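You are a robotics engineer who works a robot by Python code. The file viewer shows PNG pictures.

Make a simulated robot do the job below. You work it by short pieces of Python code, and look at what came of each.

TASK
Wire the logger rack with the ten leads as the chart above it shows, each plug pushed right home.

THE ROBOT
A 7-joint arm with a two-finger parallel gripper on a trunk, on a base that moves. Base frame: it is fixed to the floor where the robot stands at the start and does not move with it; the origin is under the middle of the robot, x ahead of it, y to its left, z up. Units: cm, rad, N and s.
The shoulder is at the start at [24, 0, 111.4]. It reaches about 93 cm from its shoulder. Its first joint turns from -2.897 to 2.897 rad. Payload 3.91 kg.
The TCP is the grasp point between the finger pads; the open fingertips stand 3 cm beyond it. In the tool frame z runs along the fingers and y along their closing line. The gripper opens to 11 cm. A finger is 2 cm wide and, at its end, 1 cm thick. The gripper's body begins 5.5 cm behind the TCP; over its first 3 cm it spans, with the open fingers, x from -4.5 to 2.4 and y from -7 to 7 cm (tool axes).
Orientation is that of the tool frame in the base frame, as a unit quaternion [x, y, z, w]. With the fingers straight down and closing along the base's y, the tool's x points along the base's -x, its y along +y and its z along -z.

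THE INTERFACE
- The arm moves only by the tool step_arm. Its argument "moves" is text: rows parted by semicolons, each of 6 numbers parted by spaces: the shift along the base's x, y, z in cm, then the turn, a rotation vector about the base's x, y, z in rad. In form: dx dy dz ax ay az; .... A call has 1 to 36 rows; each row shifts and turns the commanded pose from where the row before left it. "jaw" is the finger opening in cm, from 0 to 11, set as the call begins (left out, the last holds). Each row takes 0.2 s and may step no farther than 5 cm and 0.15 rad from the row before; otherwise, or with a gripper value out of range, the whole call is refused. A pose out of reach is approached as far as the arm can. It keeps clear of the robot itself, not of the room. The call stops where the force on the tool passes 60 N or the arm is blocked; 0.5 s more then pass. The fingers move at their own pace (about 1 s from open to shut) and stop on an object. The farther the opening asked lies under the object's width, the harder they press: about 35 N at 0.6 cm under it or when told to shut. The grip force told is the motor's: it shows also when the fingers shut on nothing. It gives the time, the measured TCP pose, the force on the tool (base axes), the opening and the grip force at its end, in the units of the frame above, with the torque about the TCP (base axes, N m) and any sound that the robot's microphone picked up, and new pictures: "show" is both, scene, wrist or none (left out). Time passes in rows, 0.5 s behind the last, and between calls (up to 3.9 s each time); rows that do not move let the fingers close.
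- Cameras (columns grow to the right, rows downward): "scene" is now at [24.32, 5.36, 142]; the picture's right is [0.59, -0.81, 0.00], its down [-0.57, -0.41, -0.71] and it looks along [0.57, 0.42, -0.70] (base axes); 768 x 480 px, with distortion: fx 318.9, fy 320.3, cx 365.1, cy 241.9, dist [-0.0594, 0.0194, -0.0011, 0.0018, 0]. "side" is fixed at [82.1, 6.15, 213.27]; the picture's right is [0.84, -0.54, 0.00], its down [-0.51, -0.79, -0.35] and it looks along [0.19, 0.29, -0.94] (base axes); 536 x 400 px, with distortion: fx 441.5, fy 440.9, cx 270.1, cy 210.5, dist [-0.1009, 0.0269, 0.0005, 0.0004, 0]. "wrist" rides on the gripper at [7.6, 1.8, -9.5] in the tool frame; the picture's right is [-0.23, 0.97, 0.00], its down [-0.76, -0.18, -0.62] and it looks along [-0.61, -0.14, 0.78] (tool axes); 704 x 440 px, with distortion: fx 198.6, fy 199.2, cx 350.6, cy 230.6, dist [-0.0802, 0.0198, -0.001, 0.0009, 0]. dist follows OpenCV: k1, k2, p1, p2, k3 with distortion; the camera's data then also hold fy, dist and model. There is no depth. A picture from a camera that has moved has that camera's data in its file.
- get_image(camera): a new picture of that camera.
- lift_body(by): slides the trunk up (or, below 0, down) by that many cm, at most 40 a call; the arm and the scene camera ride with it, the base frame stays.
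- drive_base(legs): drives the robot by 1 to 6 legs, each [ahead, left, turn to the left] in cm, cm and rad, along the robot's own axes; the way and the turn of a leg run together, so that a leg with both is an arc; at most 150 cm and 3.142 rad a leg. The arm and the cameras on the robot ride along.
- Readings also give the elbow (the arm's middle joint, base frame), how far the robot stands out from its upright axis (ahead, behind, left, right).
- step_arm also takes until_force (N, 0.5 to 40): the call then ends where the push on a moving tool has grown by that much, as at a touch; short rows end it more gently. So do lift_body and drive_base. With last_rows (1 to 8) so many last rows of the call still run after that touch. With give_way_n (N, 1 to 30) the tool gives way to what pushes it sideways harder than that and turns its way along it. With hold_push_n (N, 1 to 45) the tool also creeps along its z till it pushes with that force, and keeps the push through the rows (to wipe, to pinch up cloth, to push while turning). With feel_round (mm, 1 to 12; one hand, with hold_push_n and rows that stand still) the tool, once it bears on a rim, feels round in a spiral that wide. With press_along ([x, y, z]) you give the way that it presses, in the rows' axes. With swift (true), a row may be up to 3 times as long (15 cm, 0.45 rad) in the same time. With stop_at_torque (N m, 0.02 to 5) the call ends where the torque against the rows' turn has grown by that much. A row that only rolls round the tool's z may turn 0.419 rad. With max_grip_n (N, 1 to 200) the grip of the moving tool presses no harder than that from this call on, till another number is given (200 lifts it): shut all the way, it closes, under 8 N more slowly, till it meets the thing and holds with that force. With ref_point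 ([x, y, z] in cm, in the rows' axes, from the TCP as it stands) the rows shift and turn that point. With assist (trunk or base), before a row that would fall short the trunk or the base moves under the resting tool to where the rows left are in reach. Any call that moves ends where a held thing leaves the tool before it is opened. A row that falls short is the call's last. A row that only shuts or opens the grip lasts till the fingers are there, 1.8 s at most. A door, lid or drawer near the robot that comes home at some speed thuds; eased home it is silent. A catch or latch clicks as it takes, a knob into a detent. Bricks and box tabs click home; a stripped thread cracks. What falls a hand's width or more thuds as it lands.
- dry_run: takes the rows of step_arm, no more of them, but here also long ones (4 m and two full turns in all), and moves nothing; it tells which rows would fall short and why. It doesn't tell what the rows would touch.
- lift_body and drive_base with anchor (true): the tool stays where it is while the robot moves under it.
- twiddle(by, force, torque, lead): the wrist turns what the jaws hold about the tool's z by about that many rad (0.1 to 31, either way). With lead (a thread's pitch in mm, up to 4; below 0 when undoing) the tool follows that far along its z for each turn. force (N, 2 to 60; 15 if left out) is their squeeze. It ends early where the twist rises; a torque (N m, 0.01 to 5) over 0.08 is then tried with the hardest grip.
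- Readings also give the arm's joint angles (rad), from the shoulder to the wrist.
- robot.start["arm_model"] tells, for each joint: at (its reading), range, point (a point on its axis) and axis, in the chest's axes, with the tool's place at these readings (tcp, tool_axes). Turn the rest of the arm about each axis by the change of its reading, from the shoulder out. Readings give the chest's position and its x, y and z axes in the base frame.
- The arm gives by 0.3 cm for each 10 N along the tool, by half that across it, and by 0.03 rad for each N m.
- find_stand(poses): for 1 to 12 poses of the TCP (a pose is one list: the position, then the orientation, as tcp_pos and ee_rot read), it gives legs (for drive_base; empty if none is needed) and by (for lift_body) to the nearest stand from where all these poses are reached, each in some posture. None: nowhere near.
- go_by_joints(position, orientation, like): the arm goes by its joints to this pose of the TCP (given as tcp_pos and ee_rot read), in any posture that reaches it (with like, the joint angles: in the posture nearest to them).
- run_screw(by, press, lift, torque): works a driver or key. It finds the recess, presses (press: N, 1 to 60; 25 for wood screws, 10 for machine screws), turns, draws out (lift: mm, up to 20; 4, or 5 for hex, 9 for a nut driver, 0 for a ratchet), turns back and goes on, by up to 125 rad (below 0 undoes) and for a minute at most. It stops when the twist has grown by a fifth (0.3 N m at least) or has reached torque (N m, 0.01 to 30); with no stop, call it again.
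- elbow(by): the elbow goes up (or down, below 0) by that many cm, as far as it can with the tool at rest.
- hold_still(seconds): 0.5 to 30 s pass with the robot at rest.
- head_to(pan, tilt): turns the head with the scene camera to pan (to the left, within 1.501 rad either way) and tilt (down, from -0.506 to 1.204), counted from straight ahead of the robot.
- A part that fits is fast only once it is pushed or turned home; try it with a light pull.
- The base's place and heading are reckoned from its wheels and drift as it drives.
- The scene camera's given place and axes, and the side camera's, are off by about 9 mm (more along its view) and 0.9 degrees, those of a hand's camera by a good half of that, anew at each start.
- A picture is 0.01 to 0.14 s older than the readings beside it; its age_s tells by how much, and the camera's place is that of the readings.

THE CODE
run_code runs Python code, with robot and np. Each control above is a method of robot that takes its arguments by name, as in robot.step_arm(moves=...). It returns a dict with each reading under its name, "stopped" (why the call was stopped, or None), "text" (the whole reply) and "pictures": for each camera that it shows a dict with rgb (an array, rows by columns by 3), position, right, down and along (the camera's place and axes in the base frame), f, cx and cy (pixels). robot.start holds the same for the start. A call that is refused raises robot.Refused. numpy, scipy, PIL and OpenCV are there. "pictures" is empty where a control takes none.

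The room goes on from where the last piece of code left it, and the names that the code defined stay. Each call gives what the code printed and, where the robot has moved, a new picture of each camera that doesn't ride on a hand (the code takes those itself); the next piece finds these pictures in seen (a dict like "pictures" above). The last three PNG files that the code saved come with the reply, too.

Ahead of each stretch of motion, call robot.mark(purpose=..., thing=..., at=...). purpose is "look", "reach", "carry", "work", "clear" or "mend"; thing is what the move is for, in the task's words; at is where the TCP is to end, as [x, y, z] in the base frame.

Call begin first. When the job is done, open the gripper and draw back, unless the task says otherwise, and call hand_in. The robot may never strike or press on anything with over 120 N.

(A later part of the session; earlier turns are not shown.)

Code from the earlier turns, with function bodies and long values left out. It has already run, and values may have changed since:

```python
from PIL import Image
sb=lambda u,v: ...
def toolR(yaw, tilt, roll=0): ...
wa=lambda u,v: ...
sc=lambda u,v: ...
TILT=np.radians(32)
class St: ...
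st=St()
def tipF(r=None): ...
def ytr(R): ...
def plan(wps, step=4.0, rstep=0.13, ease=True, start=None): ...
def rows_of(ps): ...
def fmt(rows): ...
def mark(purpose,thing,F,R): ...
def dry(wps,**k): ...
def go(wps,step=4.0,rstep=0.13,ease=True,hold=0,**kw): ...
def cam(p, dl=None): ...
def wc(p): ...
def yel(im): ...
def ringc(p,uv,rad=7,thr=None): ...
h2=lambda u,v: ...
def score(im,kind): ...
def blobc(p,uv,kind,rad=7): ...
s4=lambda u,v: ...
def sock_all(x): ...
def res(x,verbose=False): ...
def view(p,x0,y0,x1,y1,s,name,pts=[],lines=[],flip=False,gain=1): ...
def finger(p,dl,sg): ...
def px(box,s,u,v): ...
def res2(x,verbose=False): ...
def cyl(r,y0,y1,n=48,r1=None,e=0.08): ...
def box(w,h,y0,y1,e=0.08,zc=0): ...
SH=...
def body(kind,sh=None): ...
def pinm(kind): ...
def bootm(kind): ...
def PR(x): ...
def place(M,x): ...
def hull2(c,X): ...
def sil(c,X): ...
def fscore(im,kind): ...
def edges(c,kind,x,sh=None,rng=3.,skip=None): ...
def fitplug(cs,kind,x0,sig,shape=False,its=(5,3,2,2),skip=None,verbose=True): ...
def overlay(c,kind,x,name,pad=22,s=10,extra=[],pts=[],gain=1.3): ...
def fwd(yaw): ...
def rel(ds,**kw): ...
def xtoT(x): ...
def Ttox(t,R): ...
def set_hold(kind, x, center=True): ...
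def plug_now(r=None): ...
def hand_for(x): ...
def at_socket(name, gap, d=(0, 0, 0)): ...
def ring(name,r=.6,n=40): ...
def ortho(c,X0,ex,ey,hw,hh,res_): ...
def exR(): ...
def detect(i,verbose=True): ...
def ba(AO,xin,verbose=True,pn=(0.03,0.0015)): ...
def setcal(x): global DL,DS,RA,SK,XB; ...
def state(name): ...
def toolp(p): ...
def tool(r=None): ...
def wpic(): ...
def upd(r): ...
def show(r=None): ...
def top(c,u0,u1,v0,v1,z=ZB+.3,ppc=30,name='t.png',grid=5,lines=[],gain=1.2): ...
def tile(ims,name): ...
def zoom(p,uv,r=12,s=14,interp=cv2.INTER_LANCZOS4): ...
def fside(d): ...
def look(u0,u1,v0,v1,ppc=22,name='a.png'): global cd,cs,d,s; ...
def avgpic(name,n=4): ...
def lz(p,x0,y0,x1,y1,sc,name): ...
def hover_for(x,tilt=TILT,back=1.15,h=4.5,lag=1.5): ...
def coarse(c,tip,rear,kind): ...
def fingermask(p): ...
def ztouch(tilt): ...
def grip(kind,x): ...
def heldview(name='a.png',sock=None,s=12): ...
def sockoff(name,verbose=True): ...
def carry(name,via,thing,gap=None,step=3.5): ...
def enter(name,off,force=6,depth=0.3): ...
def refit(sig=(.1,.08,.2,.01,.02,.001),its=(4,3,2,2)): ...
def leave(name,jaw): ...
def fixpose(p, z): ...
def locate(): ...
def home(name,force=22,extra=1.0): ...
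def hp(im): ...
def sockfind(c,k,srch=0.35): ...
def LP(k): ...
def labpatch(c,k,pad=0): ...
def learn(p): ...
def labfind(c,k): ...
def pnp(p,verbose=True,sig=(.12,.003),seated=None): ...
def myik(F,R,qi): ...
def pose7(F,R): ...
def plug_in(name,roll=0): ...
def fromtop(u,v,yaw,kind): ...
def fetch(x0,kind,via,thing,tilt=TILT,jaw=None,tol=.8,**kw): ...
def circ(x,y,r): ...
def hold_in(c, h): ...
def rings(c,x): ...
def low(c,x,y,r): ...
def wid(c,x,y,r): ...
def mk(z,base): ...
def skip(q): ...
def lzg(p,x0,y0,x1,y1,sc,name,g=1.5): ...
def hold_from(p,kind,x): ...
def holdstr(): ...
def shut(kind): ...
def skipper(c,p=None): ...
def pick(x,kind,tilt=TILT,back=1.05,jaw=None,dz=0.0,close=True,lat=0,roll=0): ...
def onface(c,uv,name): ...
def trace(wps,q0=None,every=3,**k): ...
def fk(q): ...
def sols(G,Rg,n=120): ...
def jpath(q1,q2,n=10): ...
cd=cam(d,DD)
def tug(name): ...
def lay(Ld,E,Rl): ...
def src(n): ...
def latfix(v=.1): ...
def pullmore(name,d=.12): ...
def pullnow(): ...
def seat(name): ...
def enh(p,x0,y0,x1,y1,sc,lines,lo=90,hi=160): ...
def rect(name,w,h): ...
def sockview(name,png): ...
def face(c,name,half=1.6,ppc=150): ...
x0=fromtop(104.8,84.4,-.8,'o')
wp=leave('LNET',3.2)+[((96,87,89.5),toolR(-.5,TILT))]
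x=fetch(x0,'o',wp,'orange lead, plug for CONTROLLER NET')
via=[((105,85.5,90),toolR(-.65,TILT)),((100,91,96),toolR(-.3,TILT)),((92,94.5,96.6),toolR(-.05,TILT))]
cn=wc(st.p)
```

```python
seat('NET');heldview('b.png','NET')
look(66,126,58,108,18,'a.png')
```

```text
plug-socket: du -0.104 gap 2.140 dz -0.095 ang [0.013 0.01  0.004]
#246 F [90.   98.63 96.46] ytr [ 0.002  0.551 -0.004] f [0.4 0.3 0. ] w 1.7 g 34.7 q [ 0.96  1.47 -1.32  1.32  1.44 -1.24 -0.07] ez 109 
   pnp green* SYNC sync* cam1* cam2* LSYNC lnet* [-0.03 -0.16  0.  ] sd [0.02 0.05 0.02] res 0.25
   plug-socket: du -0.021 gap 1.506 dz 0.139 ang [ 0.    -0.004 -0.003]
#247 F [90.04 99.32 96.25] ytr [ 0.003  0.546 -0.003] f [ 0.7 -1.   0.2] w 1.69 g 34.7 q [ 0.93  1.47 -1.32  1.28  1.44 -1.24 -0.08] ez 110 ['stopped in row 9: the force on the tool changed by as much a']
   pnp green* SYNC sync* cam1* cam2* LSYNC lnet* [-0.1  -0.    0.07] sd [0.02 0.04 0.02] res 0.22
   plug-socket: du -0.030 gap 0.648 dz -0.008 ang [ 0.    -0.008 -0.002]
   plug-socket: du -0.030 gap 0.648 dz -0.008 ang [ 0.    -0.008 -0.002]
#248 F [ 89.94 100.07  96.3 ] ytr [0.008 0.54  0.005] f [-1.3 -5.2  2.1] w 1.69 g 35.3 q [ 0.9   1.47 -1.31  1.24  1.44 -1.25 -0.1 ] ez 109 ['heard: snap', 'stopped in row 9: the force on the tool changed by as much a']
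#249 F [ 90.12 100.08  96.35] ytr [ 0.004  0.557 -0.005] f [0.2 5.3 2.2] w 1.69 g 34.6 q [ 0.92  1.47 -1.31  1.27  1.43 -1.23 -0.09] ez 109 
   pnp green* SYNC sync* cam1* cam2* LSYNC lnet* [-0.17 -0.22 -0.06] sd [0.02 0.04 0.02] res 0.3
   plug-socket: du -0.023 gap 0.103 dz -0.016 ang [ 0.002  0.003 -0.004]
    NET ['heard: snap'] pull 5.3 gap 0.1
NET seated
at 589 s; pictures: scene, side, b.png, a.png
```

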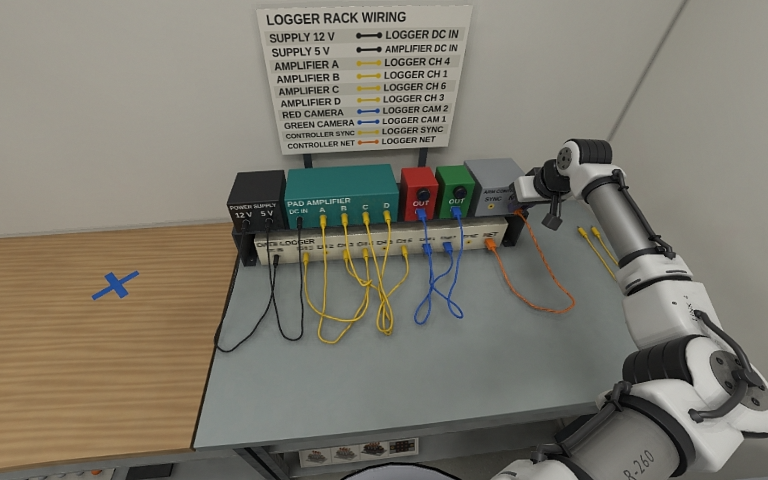

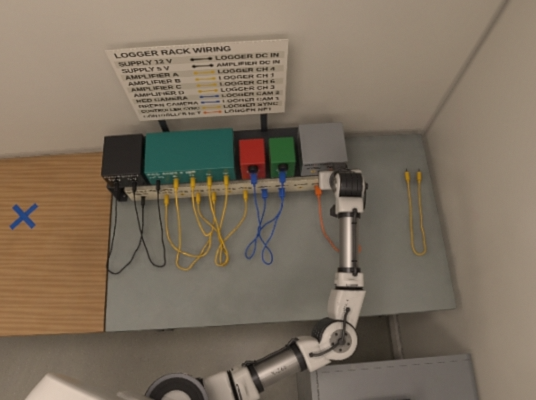

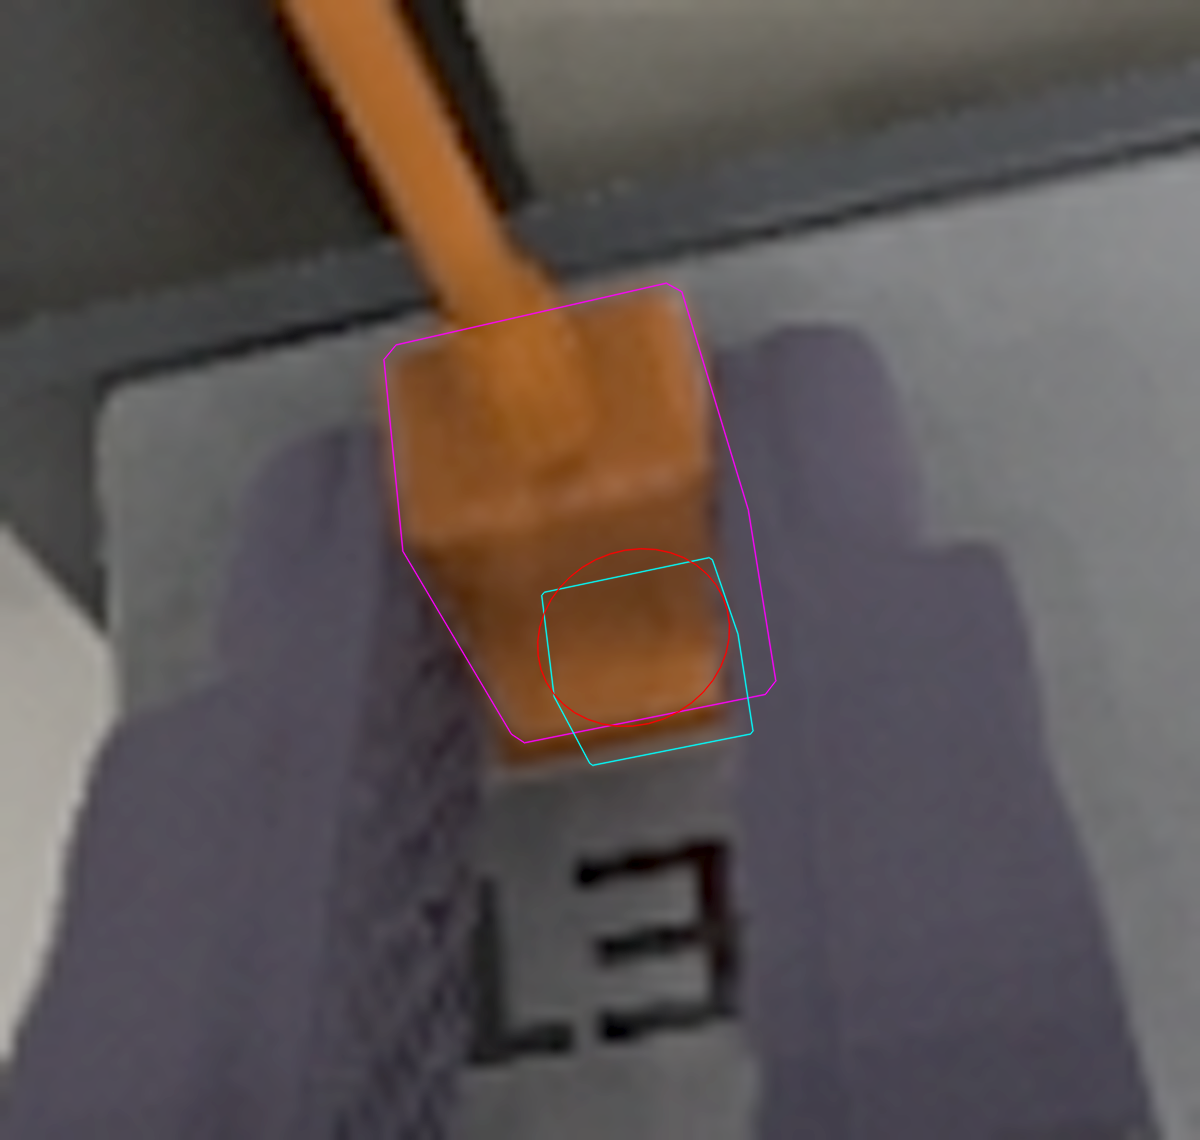

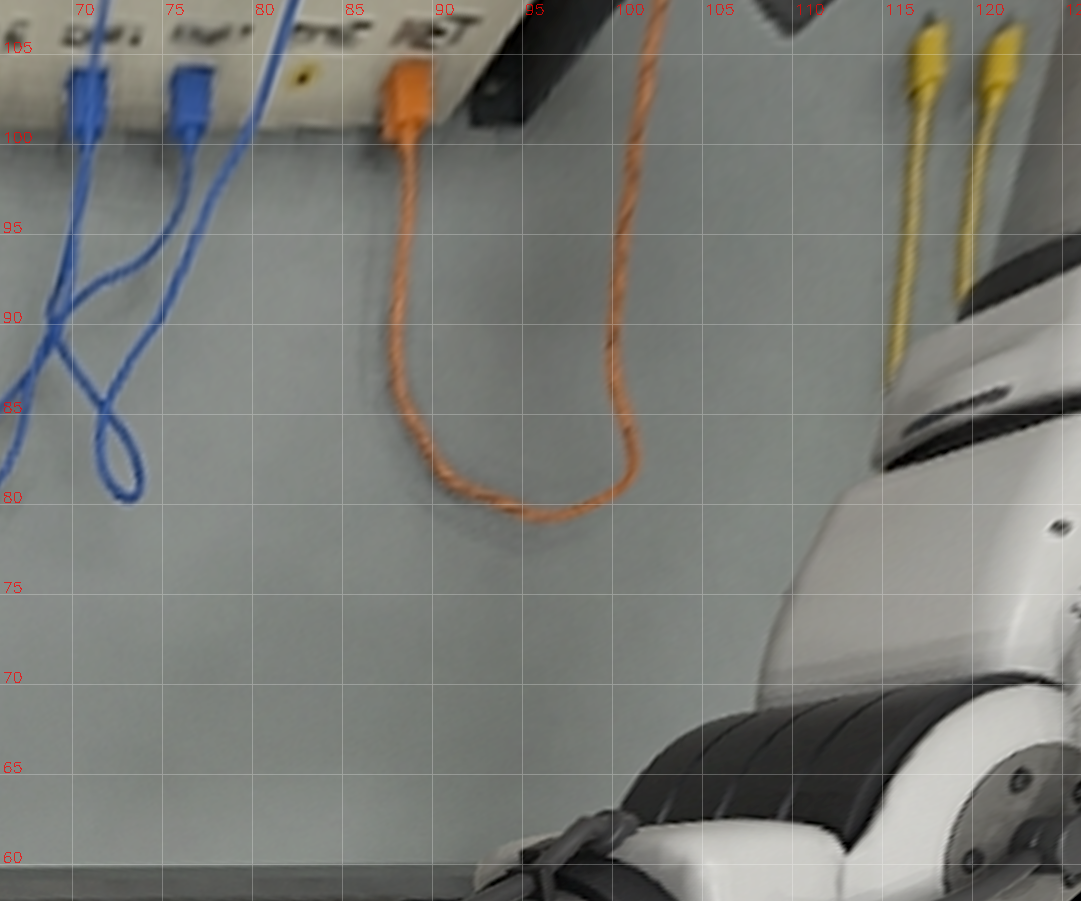

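```python
Rg=toolR(-1.55,np.radians(20));G=np.array([117.3,77.7,82.3])
t,R=tool();F=tipF()
wp0=[(F+[0,-1,1.8],R),(F+[0,-6,4.5],R),((104,83,99),toolR(-.8,.45)),(G+[-1,0,4.5],Rg)]
print(dry(wp0+[(G,Rg)]))
if dry(wp0+[(G,Rg)])=='every row is in reach':
    wp=leave('NET',3.2)+wp0[2:]
    mark('reach','last yellow lead, at its bend',G,Rg)
    go(wp,jaw=2.2)
    st.p=avgpic('wrist',2);c=wc(st.p)
    top(c,110,123,73,85,z=82.25,ppc=70,name='a.png',grid=1)
    look(60,110,70,108,22,'b.png');top(cd,60,110,70,108,ppc=22,name='c.png')
```

```text
every row is in reach
#250 F [90.05 99.91 96.33] ytr [ 0.005  0.56  -0.005] f [-0.   1.2  0.1] w 3.19 g 0.0 q [ 0.92  1.46 -1.31  1.27  1.43 -1.23 -0.08] ez 109 
#251 F [116.3   77.68  86.77] ytr [-1.549  0.337  0.002] f [-0.4 -0.1 -0.2] w 2.17 g 0.1 q [ 0.98  1.46 -1.42  0.75  1.12 -1.39  0.94] ez 109
at 594 s; pictures: scene, side, a.png, b.png, c.png
```

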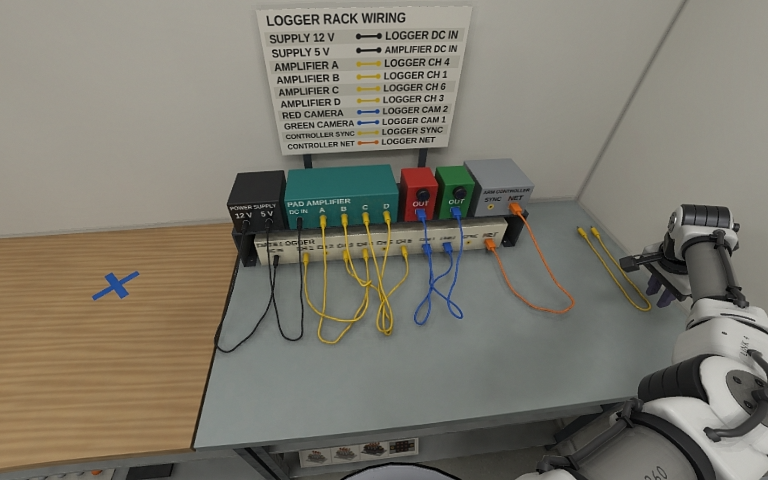

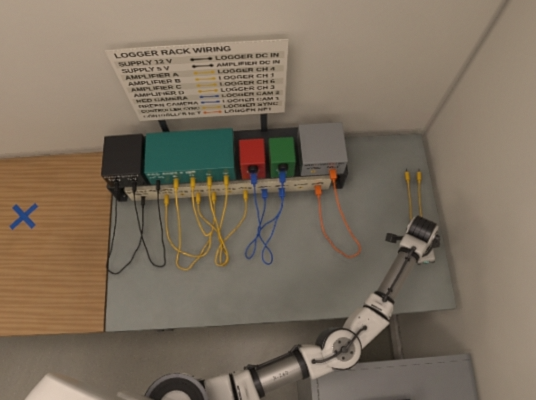

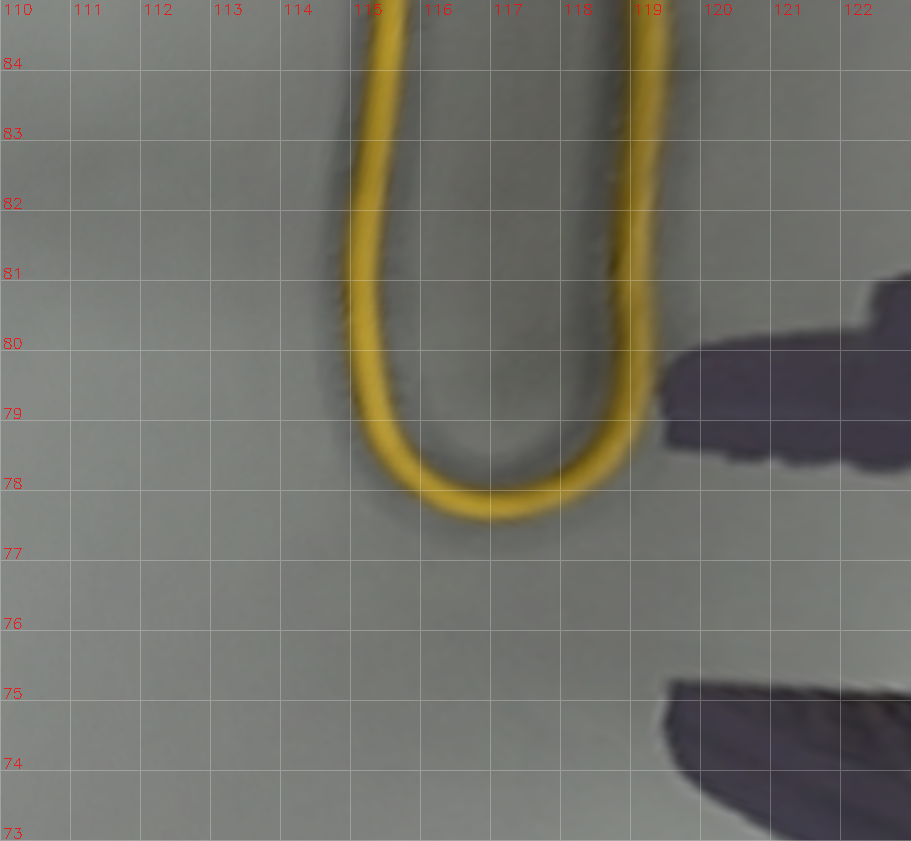

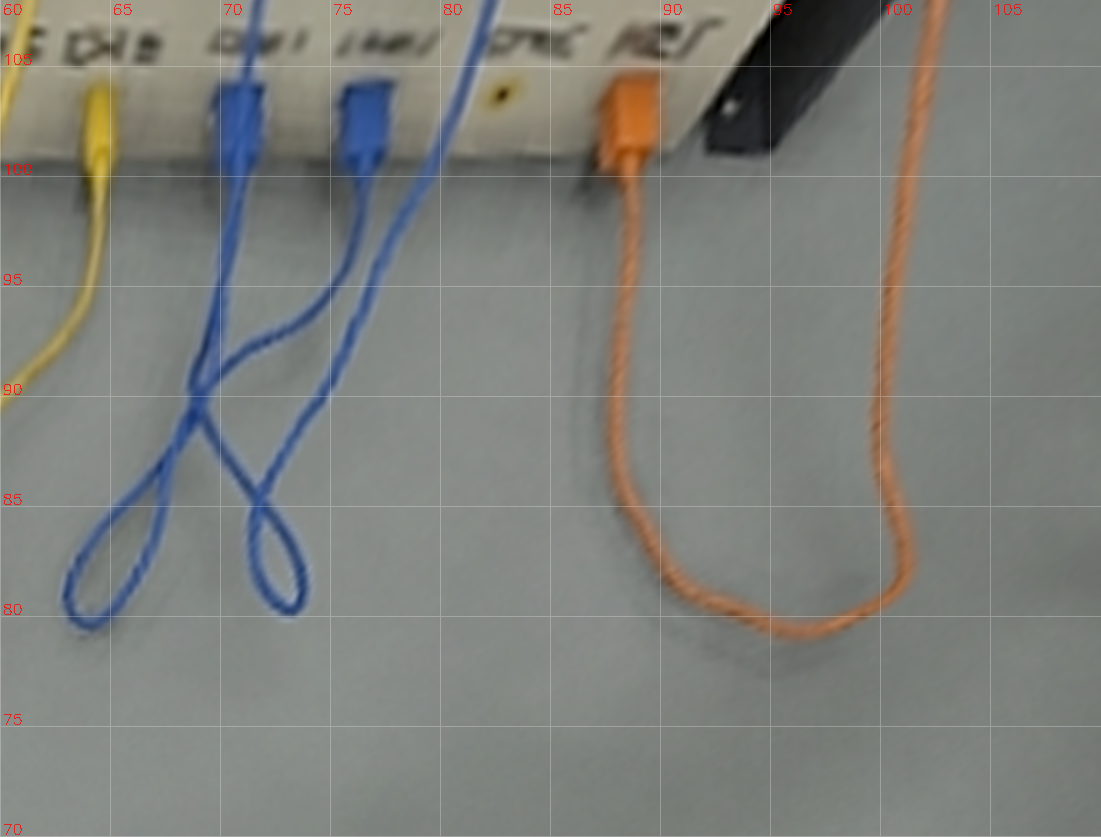

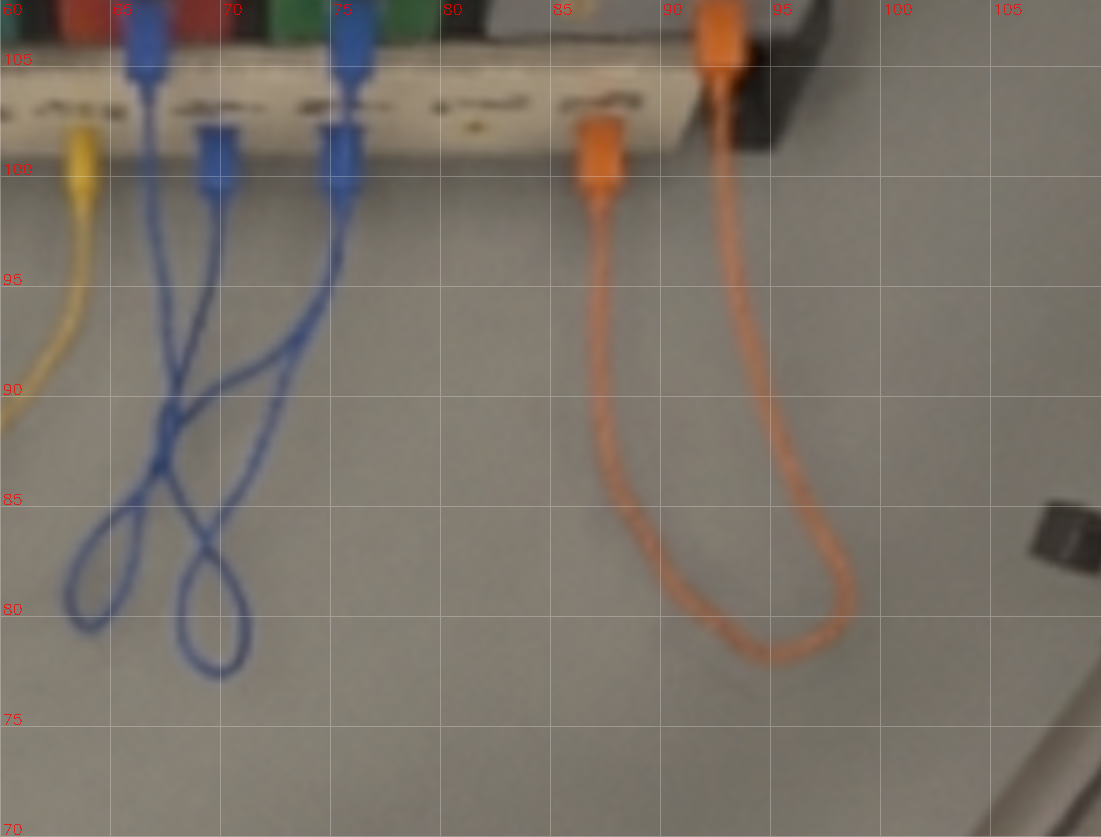

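```python
G=np.array([117.5,77.85,82.3])
Ld=np.array([110,76,111.5]);E=np.array([86,66.3,82.7]);Rl=toolR(-2.75,np.radians(9),.3);Re=toolR(-2.75,np.radians(12),0)
wp=[((116.5,78.5,90),toolR(-1.7,.33,.03)),((113.5,79,102),toolR(-2.15,.26,.17)),((111,77,111),toolR(-2.6,.18,.28)),(Ld+[0,0,3.5],Rl)]
wl=lay(Ld,E,Rl);wl=wl[:2]+[(wl[2][0],toolR(-2.75,.19,.1))]+[(w[0],Re) for w in wl[3:]];wl[0]=(Ld+[-.7,-.3,.3],Rl)
print(dry([(G,Rg)]+wp+wl,step=4.5));trace([(G,Rg)]+wp+wl,every=4)
```

```text
every row is in reach
0 [116.3  77.7  86.8] -1.55 [ 0.99  1.46 -1.42  0.77  1.12 -1.39  0.95] 0.0
4 [116.4  78.5  90.3] -1.72 [ 0.93  1.51 -1.39  0.68  1.13 -1.45  1.08] 0.0
8 [113.3  78.8 102.9] -2.19 [ 0.95  1.66 -1.29  0.78  1.17 -1.66  1.6 ] 0.0
12 [110.4  76.4 113.4] -2.69 [ 1.    1.79 -1.2   0.87  1.18 -1.84  2.11] 0.0
16 [102.6  73.  104.4] -2.75 [ 1.24  1.58 -1.2   1.48  1.19 -1.9   2.5 ] 0.0
20 [92.9 69.1 93.1] -2.75 [ 1.35  1.38 -1.31  1.79  1.25 -1.99  2.7 ] 0.0
24 [86.  66.3 82.7] -2.75 [ 1.43  1.21 -1.5   1.95  1.19 -1.97  2.81] 0.0
at 594 s; pictures: scene, side
```

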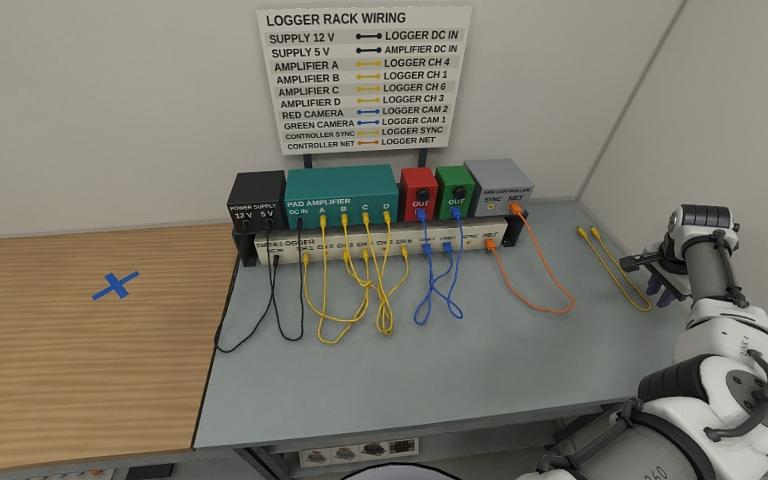

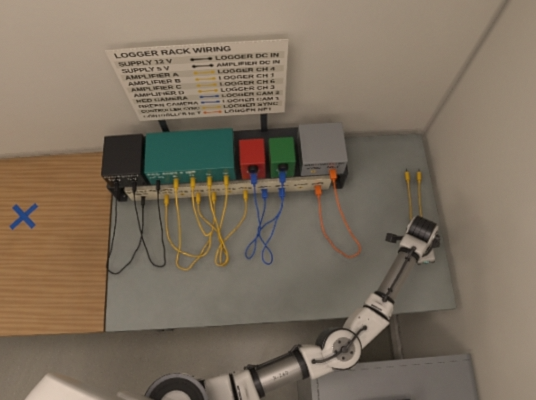

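```python
mark('reach','last yellow lead, at its bend',G,Rg)
go([(G+[0,0,1.2],Rg),(G+[0,0,-.3],Rg)],step=1.5,until_force=4)
rel([[0,0,0]],jaw=0)
if st.r['grasp_force']<25: rel([[0,0,0]])
assert .15<st.r['width']<.5
Re=toolR(-2.72,np.radians(7),.12);wl=wl[:2]+[(wl[2][0],toolR(-2.73,.14,.2))]+[(w[0],Re) for w in wl[3:]]
mark('carry','last yellow lead',E,Re)
go(wp,step=2.6)
```

```text
#252 F [117.42  77.7   82.33] ytr [-1.551  0.349  0.   ] f [0.2 0.5 0.1] w 2.18 g 0.3 q [ 0.93  1.41 -1.42  0.63  1.08 -1.3   0.89] ez 107 ['stopped in row 5: the force on the tool changed by as much a']
#253 F [117.42  77.85  82.31] ytr [-1.55   0.349  0.001] f [ 0.2 -0.4 -0.1] w 0.24 g 35.2 q [ 0.92  1.41 -1.42  0.62  1.08 -1.3   0.89] ez 107 
#254 F [109.96  75.92 115.07] ytr [-2.754  0.164  0.293] f [ 0.7 -0.1 -0.5] w 0.2 g 34.9 q [ 0.97  1.81 -1.16  0.82  1.14 -1.88  2.13] ez 122
at 602 s; pictures: scene, side
```

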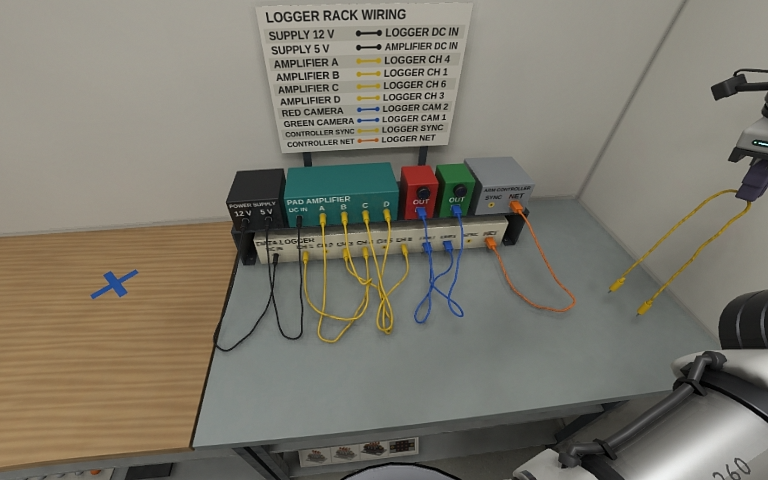

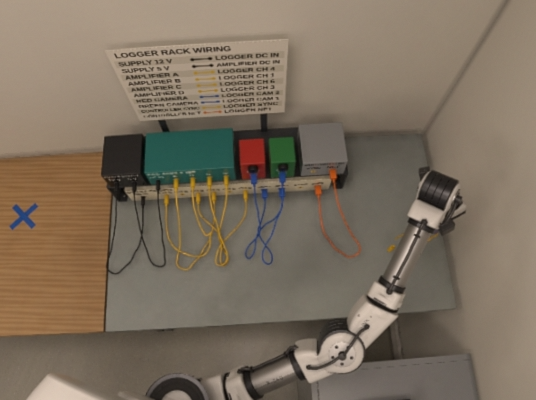

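```python
ims=[]
for i in range(6):
    r=robot.get_image(camera='scene');a=r['pictures']['scene'];ims.append(lzg(a,580,245,680,345,4,None,1))
Image.fromarray(np.vstack([np.hstack(ims[:3]),np.hstack(ims[3:])])).save('a.png')
print(dry(wl,step=2.8))
```

```text
every row is in reach
at 608 s; pictures: scene, side, a.png
```

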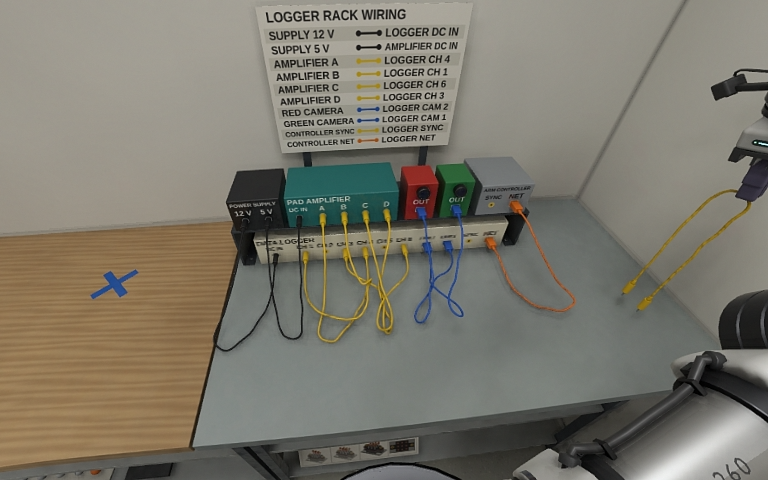

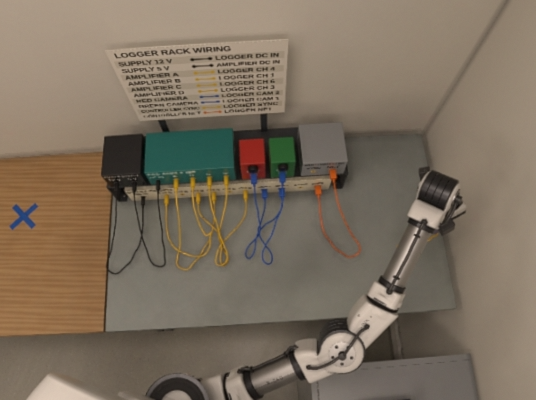

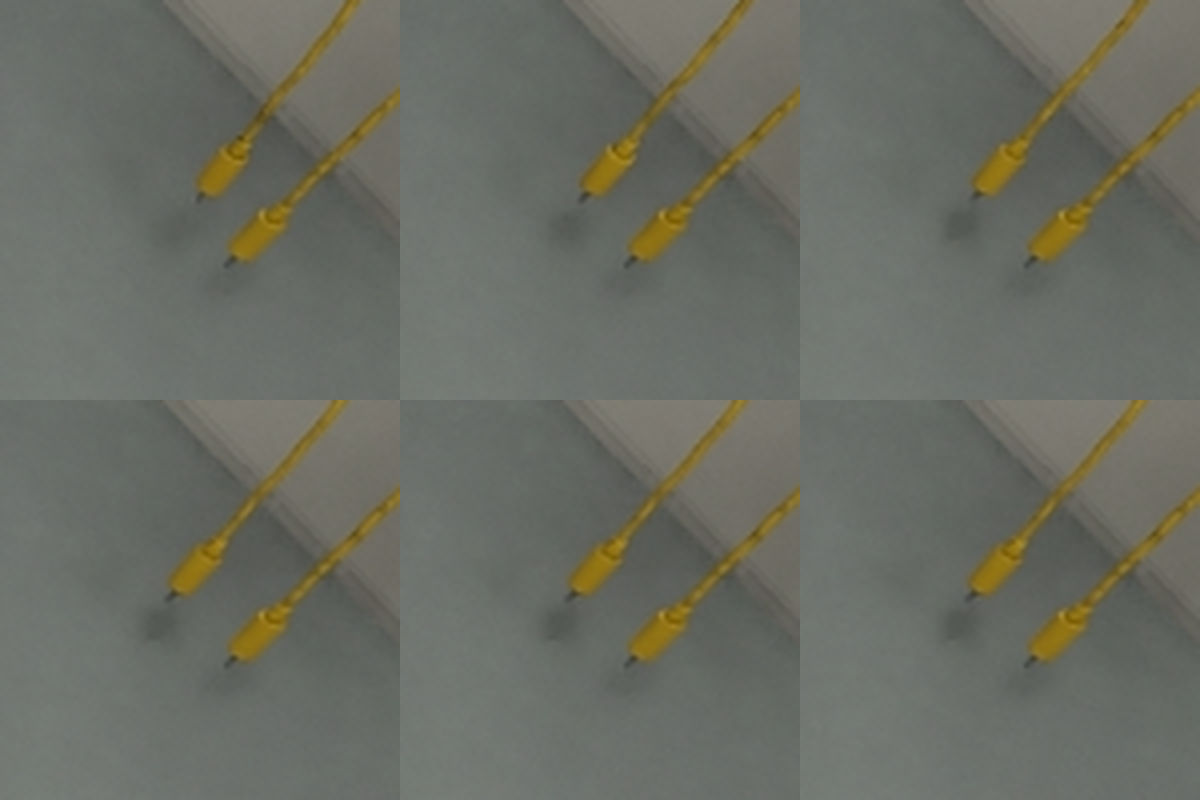

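```python
wl[0]=(np.array([108.2,75.3,112.]),Rl)
mark('carry','last yellow lead',E,Re)
go(wl,step=2.8)
mark('clear','last yellow lead',E,Re)
rel([[0,0,0]],jaw=2.4)
look(76,124,58,104,22,'a.png')
top(cd,76,124,58,104,ppc=22,name='b.png')
```

```text
#255 F [85.84 66.29 82.63] ytr [-2.719  0.124  0.125] f [0.2 0.  1.9] w 0.18 g 34.4 q [ 1.52  1.39 -1.62  2.07  1.24 -1.7   2.88] ez 105 
#256 F [85.84 66.29 82.65] ytr [-2.719  0.124  0.125] f [0.4 0.2 1.2] w 2.37 g 0.1 q [ 1.52  1.39 -1.62  2.07  1.24 -1.7   2.88] ez 105
at 613 s; pictures: scene, side, a.png, b.png
```

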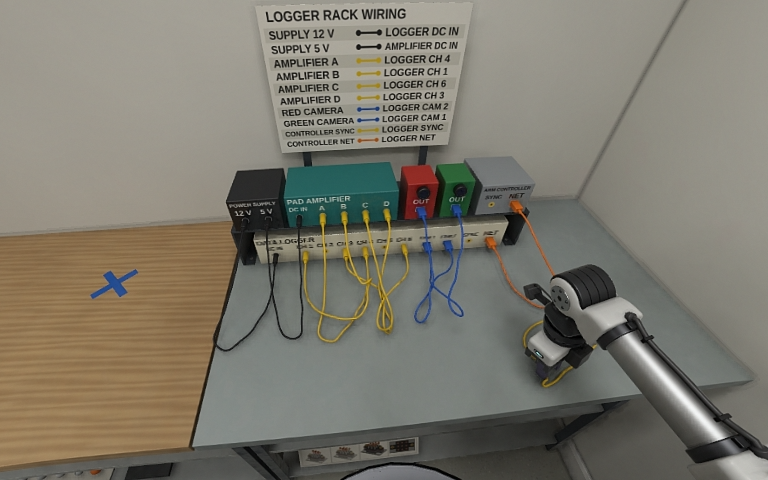

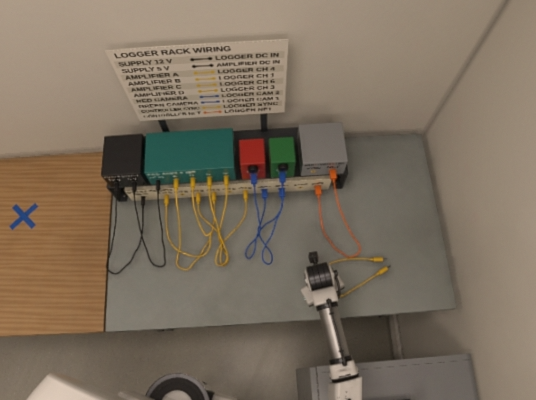

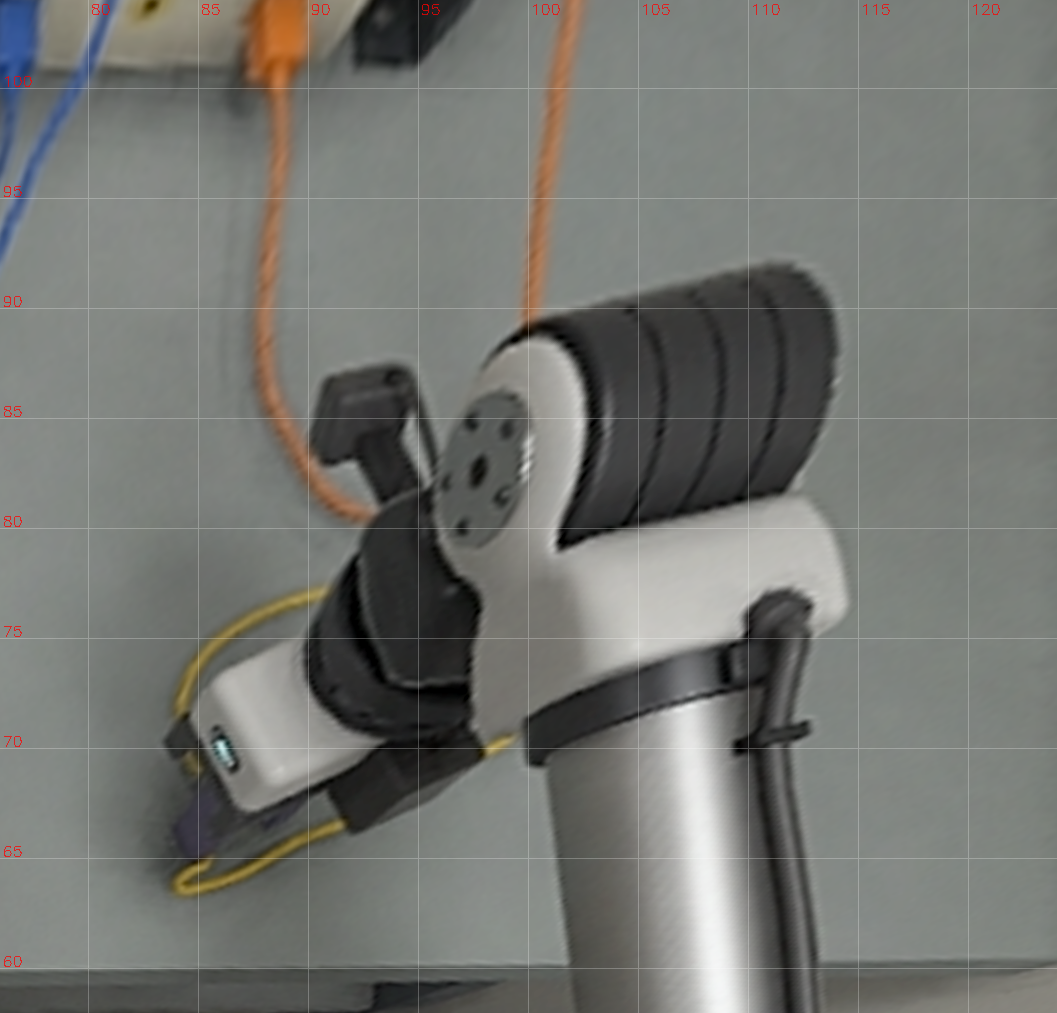

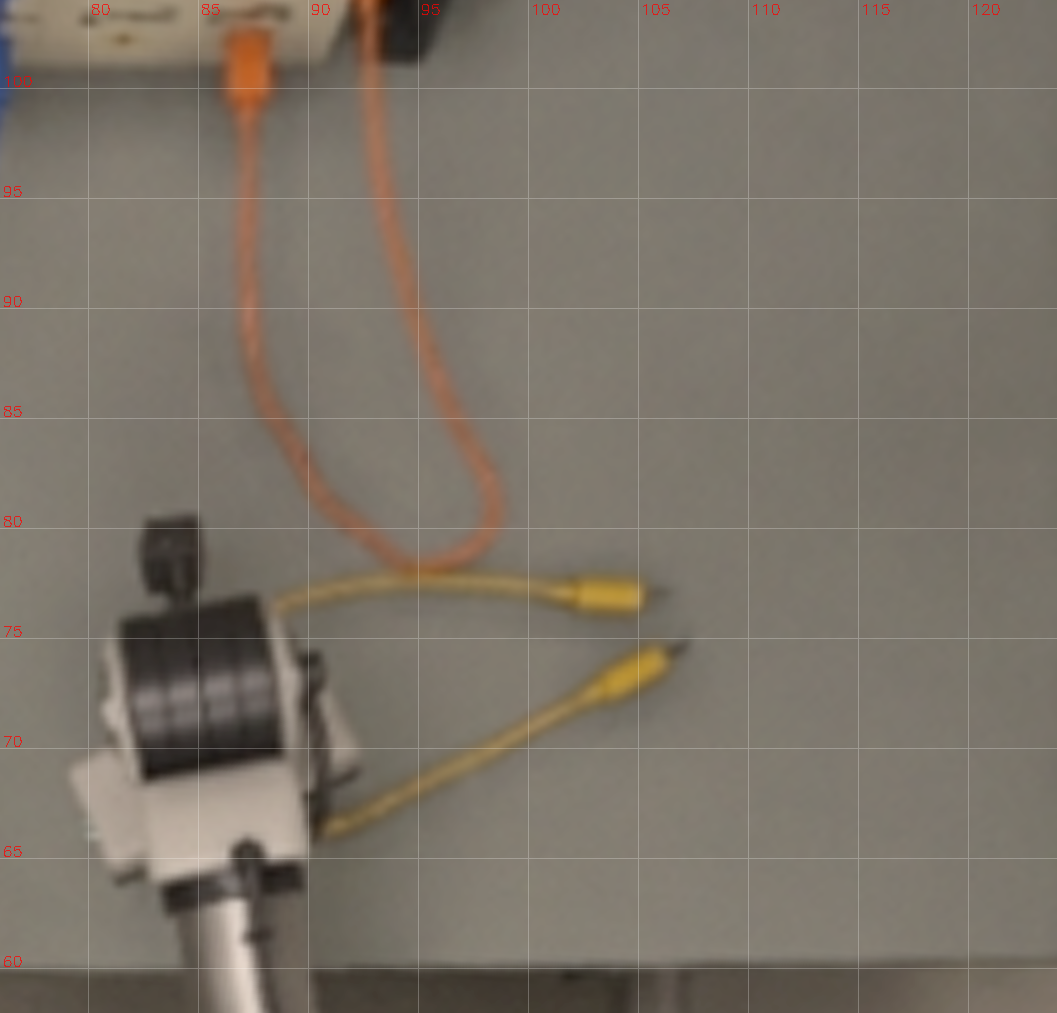

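```python
x0=fromtop(103.6,76.9,-1.6,'y')
wp=[((86,66.3,88),Re),((96,71,93),toolR(-2.0,.4,.04))]
x=fetch(x0,'y',wp,'last yellow lead, plug for LOGGER SYNC',jaw=2.5)
lzg(st.p,0,0,704,440,2,'a.png',1.1)
```

```text
#257 F [102.58  77.09  87.16] ytr [-1.597  0.56  -0.002] f [ 0.4 -0.   0.7] w 2.52 g 0.0 q [ 1.23  1.61 -1.71  1.61  1.04 -1.46  1.65] ez 112 
   pnp: nothing
fit [104.773  77.224  82.68   -1.629   0.     -0.   ] n [68] med 0.14
at 616 s; pictures: scene, side, b.png, a.png
```

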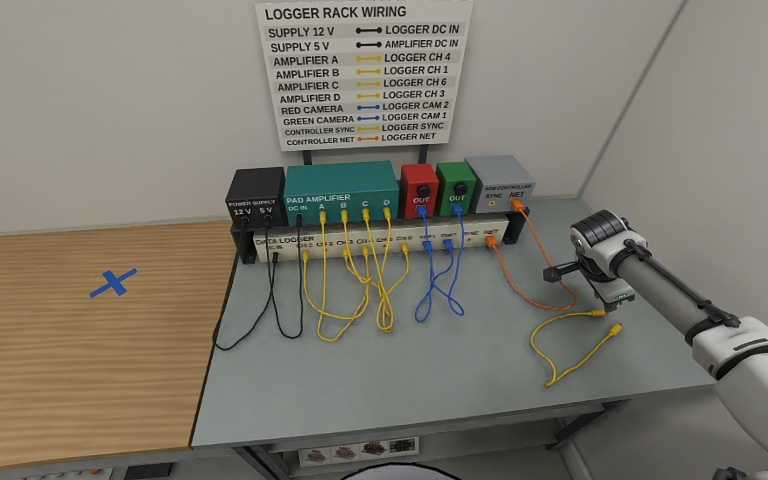

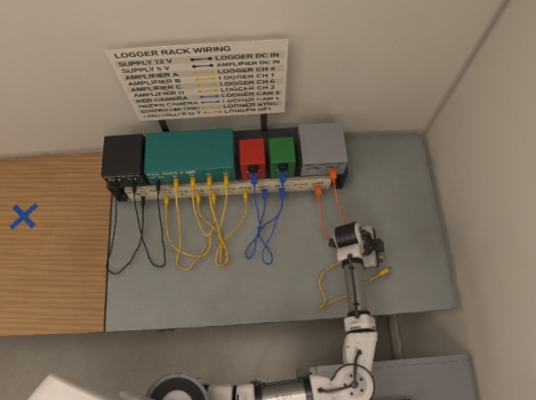

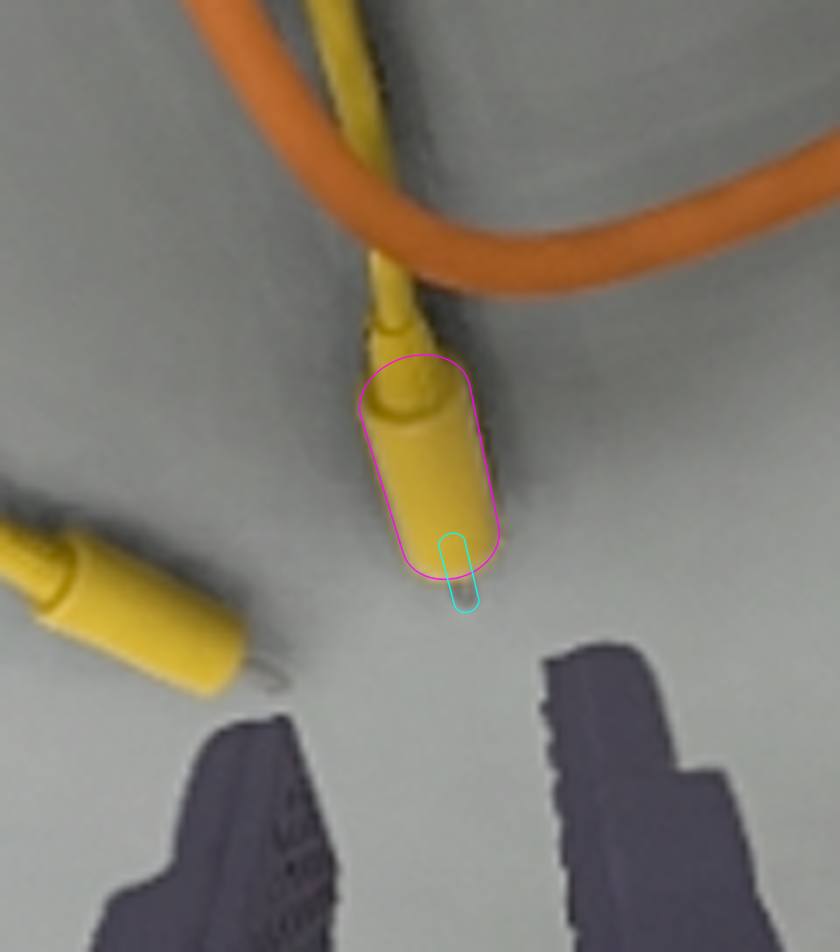

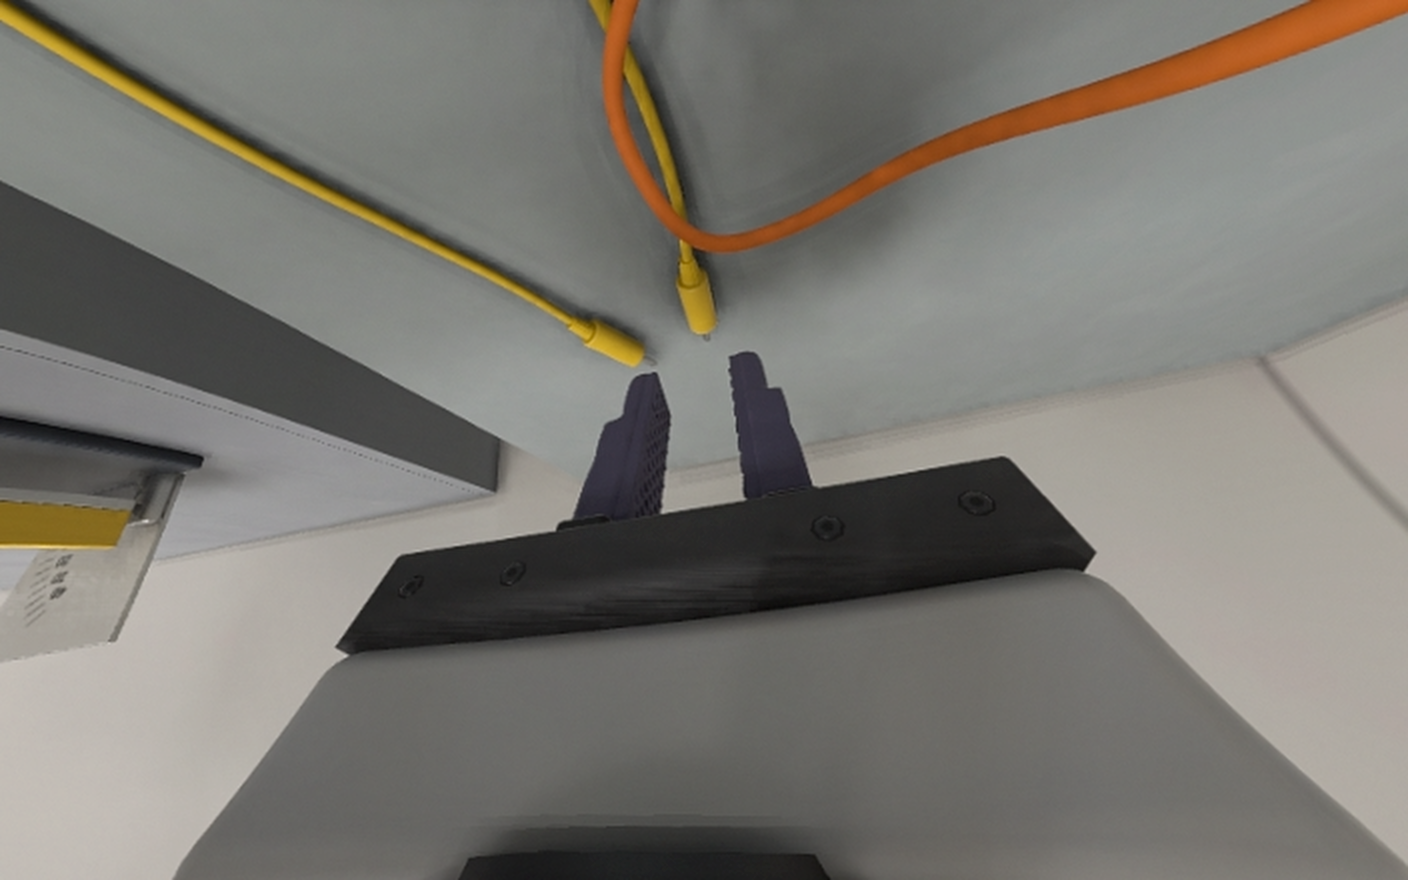

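```python
pick(x,'y')
assert 1.1<st.r['width']<1.4
RO=.14
def hand_roll(name,gap):
    xx=at_socket(name,gap);xx[5]=RO;return hand_for(xx)
Hh=hand_roll('LSYNC',SH['y']['pin']+.8);print(np.round(Hh[0],2),np.round(ytr(Hh[1]),3),np.round(-Hh[1][:,2],2))
via=[((103.5,75.3,85),toolR(-1.5,TILT)),((102,71.5,91),toolR(-1.25,TILT)),((95,72.5,100),toolR(-.85,TILT)),((85,81,100.5),toolR(-.25,TILT,.08)),((82,88,93),toolR(-.03,TILT,RO)),(Hh[0]+[0,-3.3,1.2],Hh[1]),Hh]
print(dry(via,step=3.5))
if dry(via,step=3.5)=='every row is in reach' and -Hh[1][0,2]>0.05:
    mark('carry','last yellow lead to LOGGER SYNC',*Hh);go(via,step=3.5)
    locate();refit();print(holdstr());state('LSYNC');heldview('a.png','LSYNC');lzg(st.p,0,0,704,440,2,'b.png',1.1)
```

```text
#258 F [103.67  77.08  82.5 ] ytr [-1.632  0.559  0.   ] f [-0.9  0.3  1.9] w 2.52 g 0.1 q [ 1.2   1.54 -1.77  1.53  0.99 -1.41  1.69] ez 110 ['stopped in row 6: the force on the tool changed by as much a']
fit [104.935  77.079  82.649  -1.618   0.001  -0.   ] n [45] med 0.15
#259 F [103.67  77.09  82.51] ytr [-1.632  0.559  0.   ] f [-0.1  0.3  0.1] w 1.15 g 35.4 q [ 1.2   1.54 -1.77  1.53  0.99 -1.41  1.69] ez 110 
   hold [0.   1.26 0.15]
[81.33 97.63 84.88] [0.01  0.563 0.14 ] [ 0.12 -0.53  0.84]
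every row is in reach
#260 F [81.29 97.7  84.8 ] ytr [0.01  0.562 0.14 ] f [ 0.3  0.6 -0.3] w 1.15 g 35.4 q [ 1.02  1.43 -1.59  1.52  1.51 -0.97  0.11] ez 106 
   pnp CH5 ch5* ch6* cam1* cam2* [-0.06  0.03 -0.04] sd [0.03 0.07 0.03] res 0.07
   refit delta [ 0.111 -0.024 -0.065 -0.     0.004 -0.   ]
[0.12 1.24 0.1 ]
   plug-socket: du 0.012 gap 2.111 dz -0.189 ang [-0.     0.003  0.139]
at 624 s; pictures: scene, side, a.png, b.png
```

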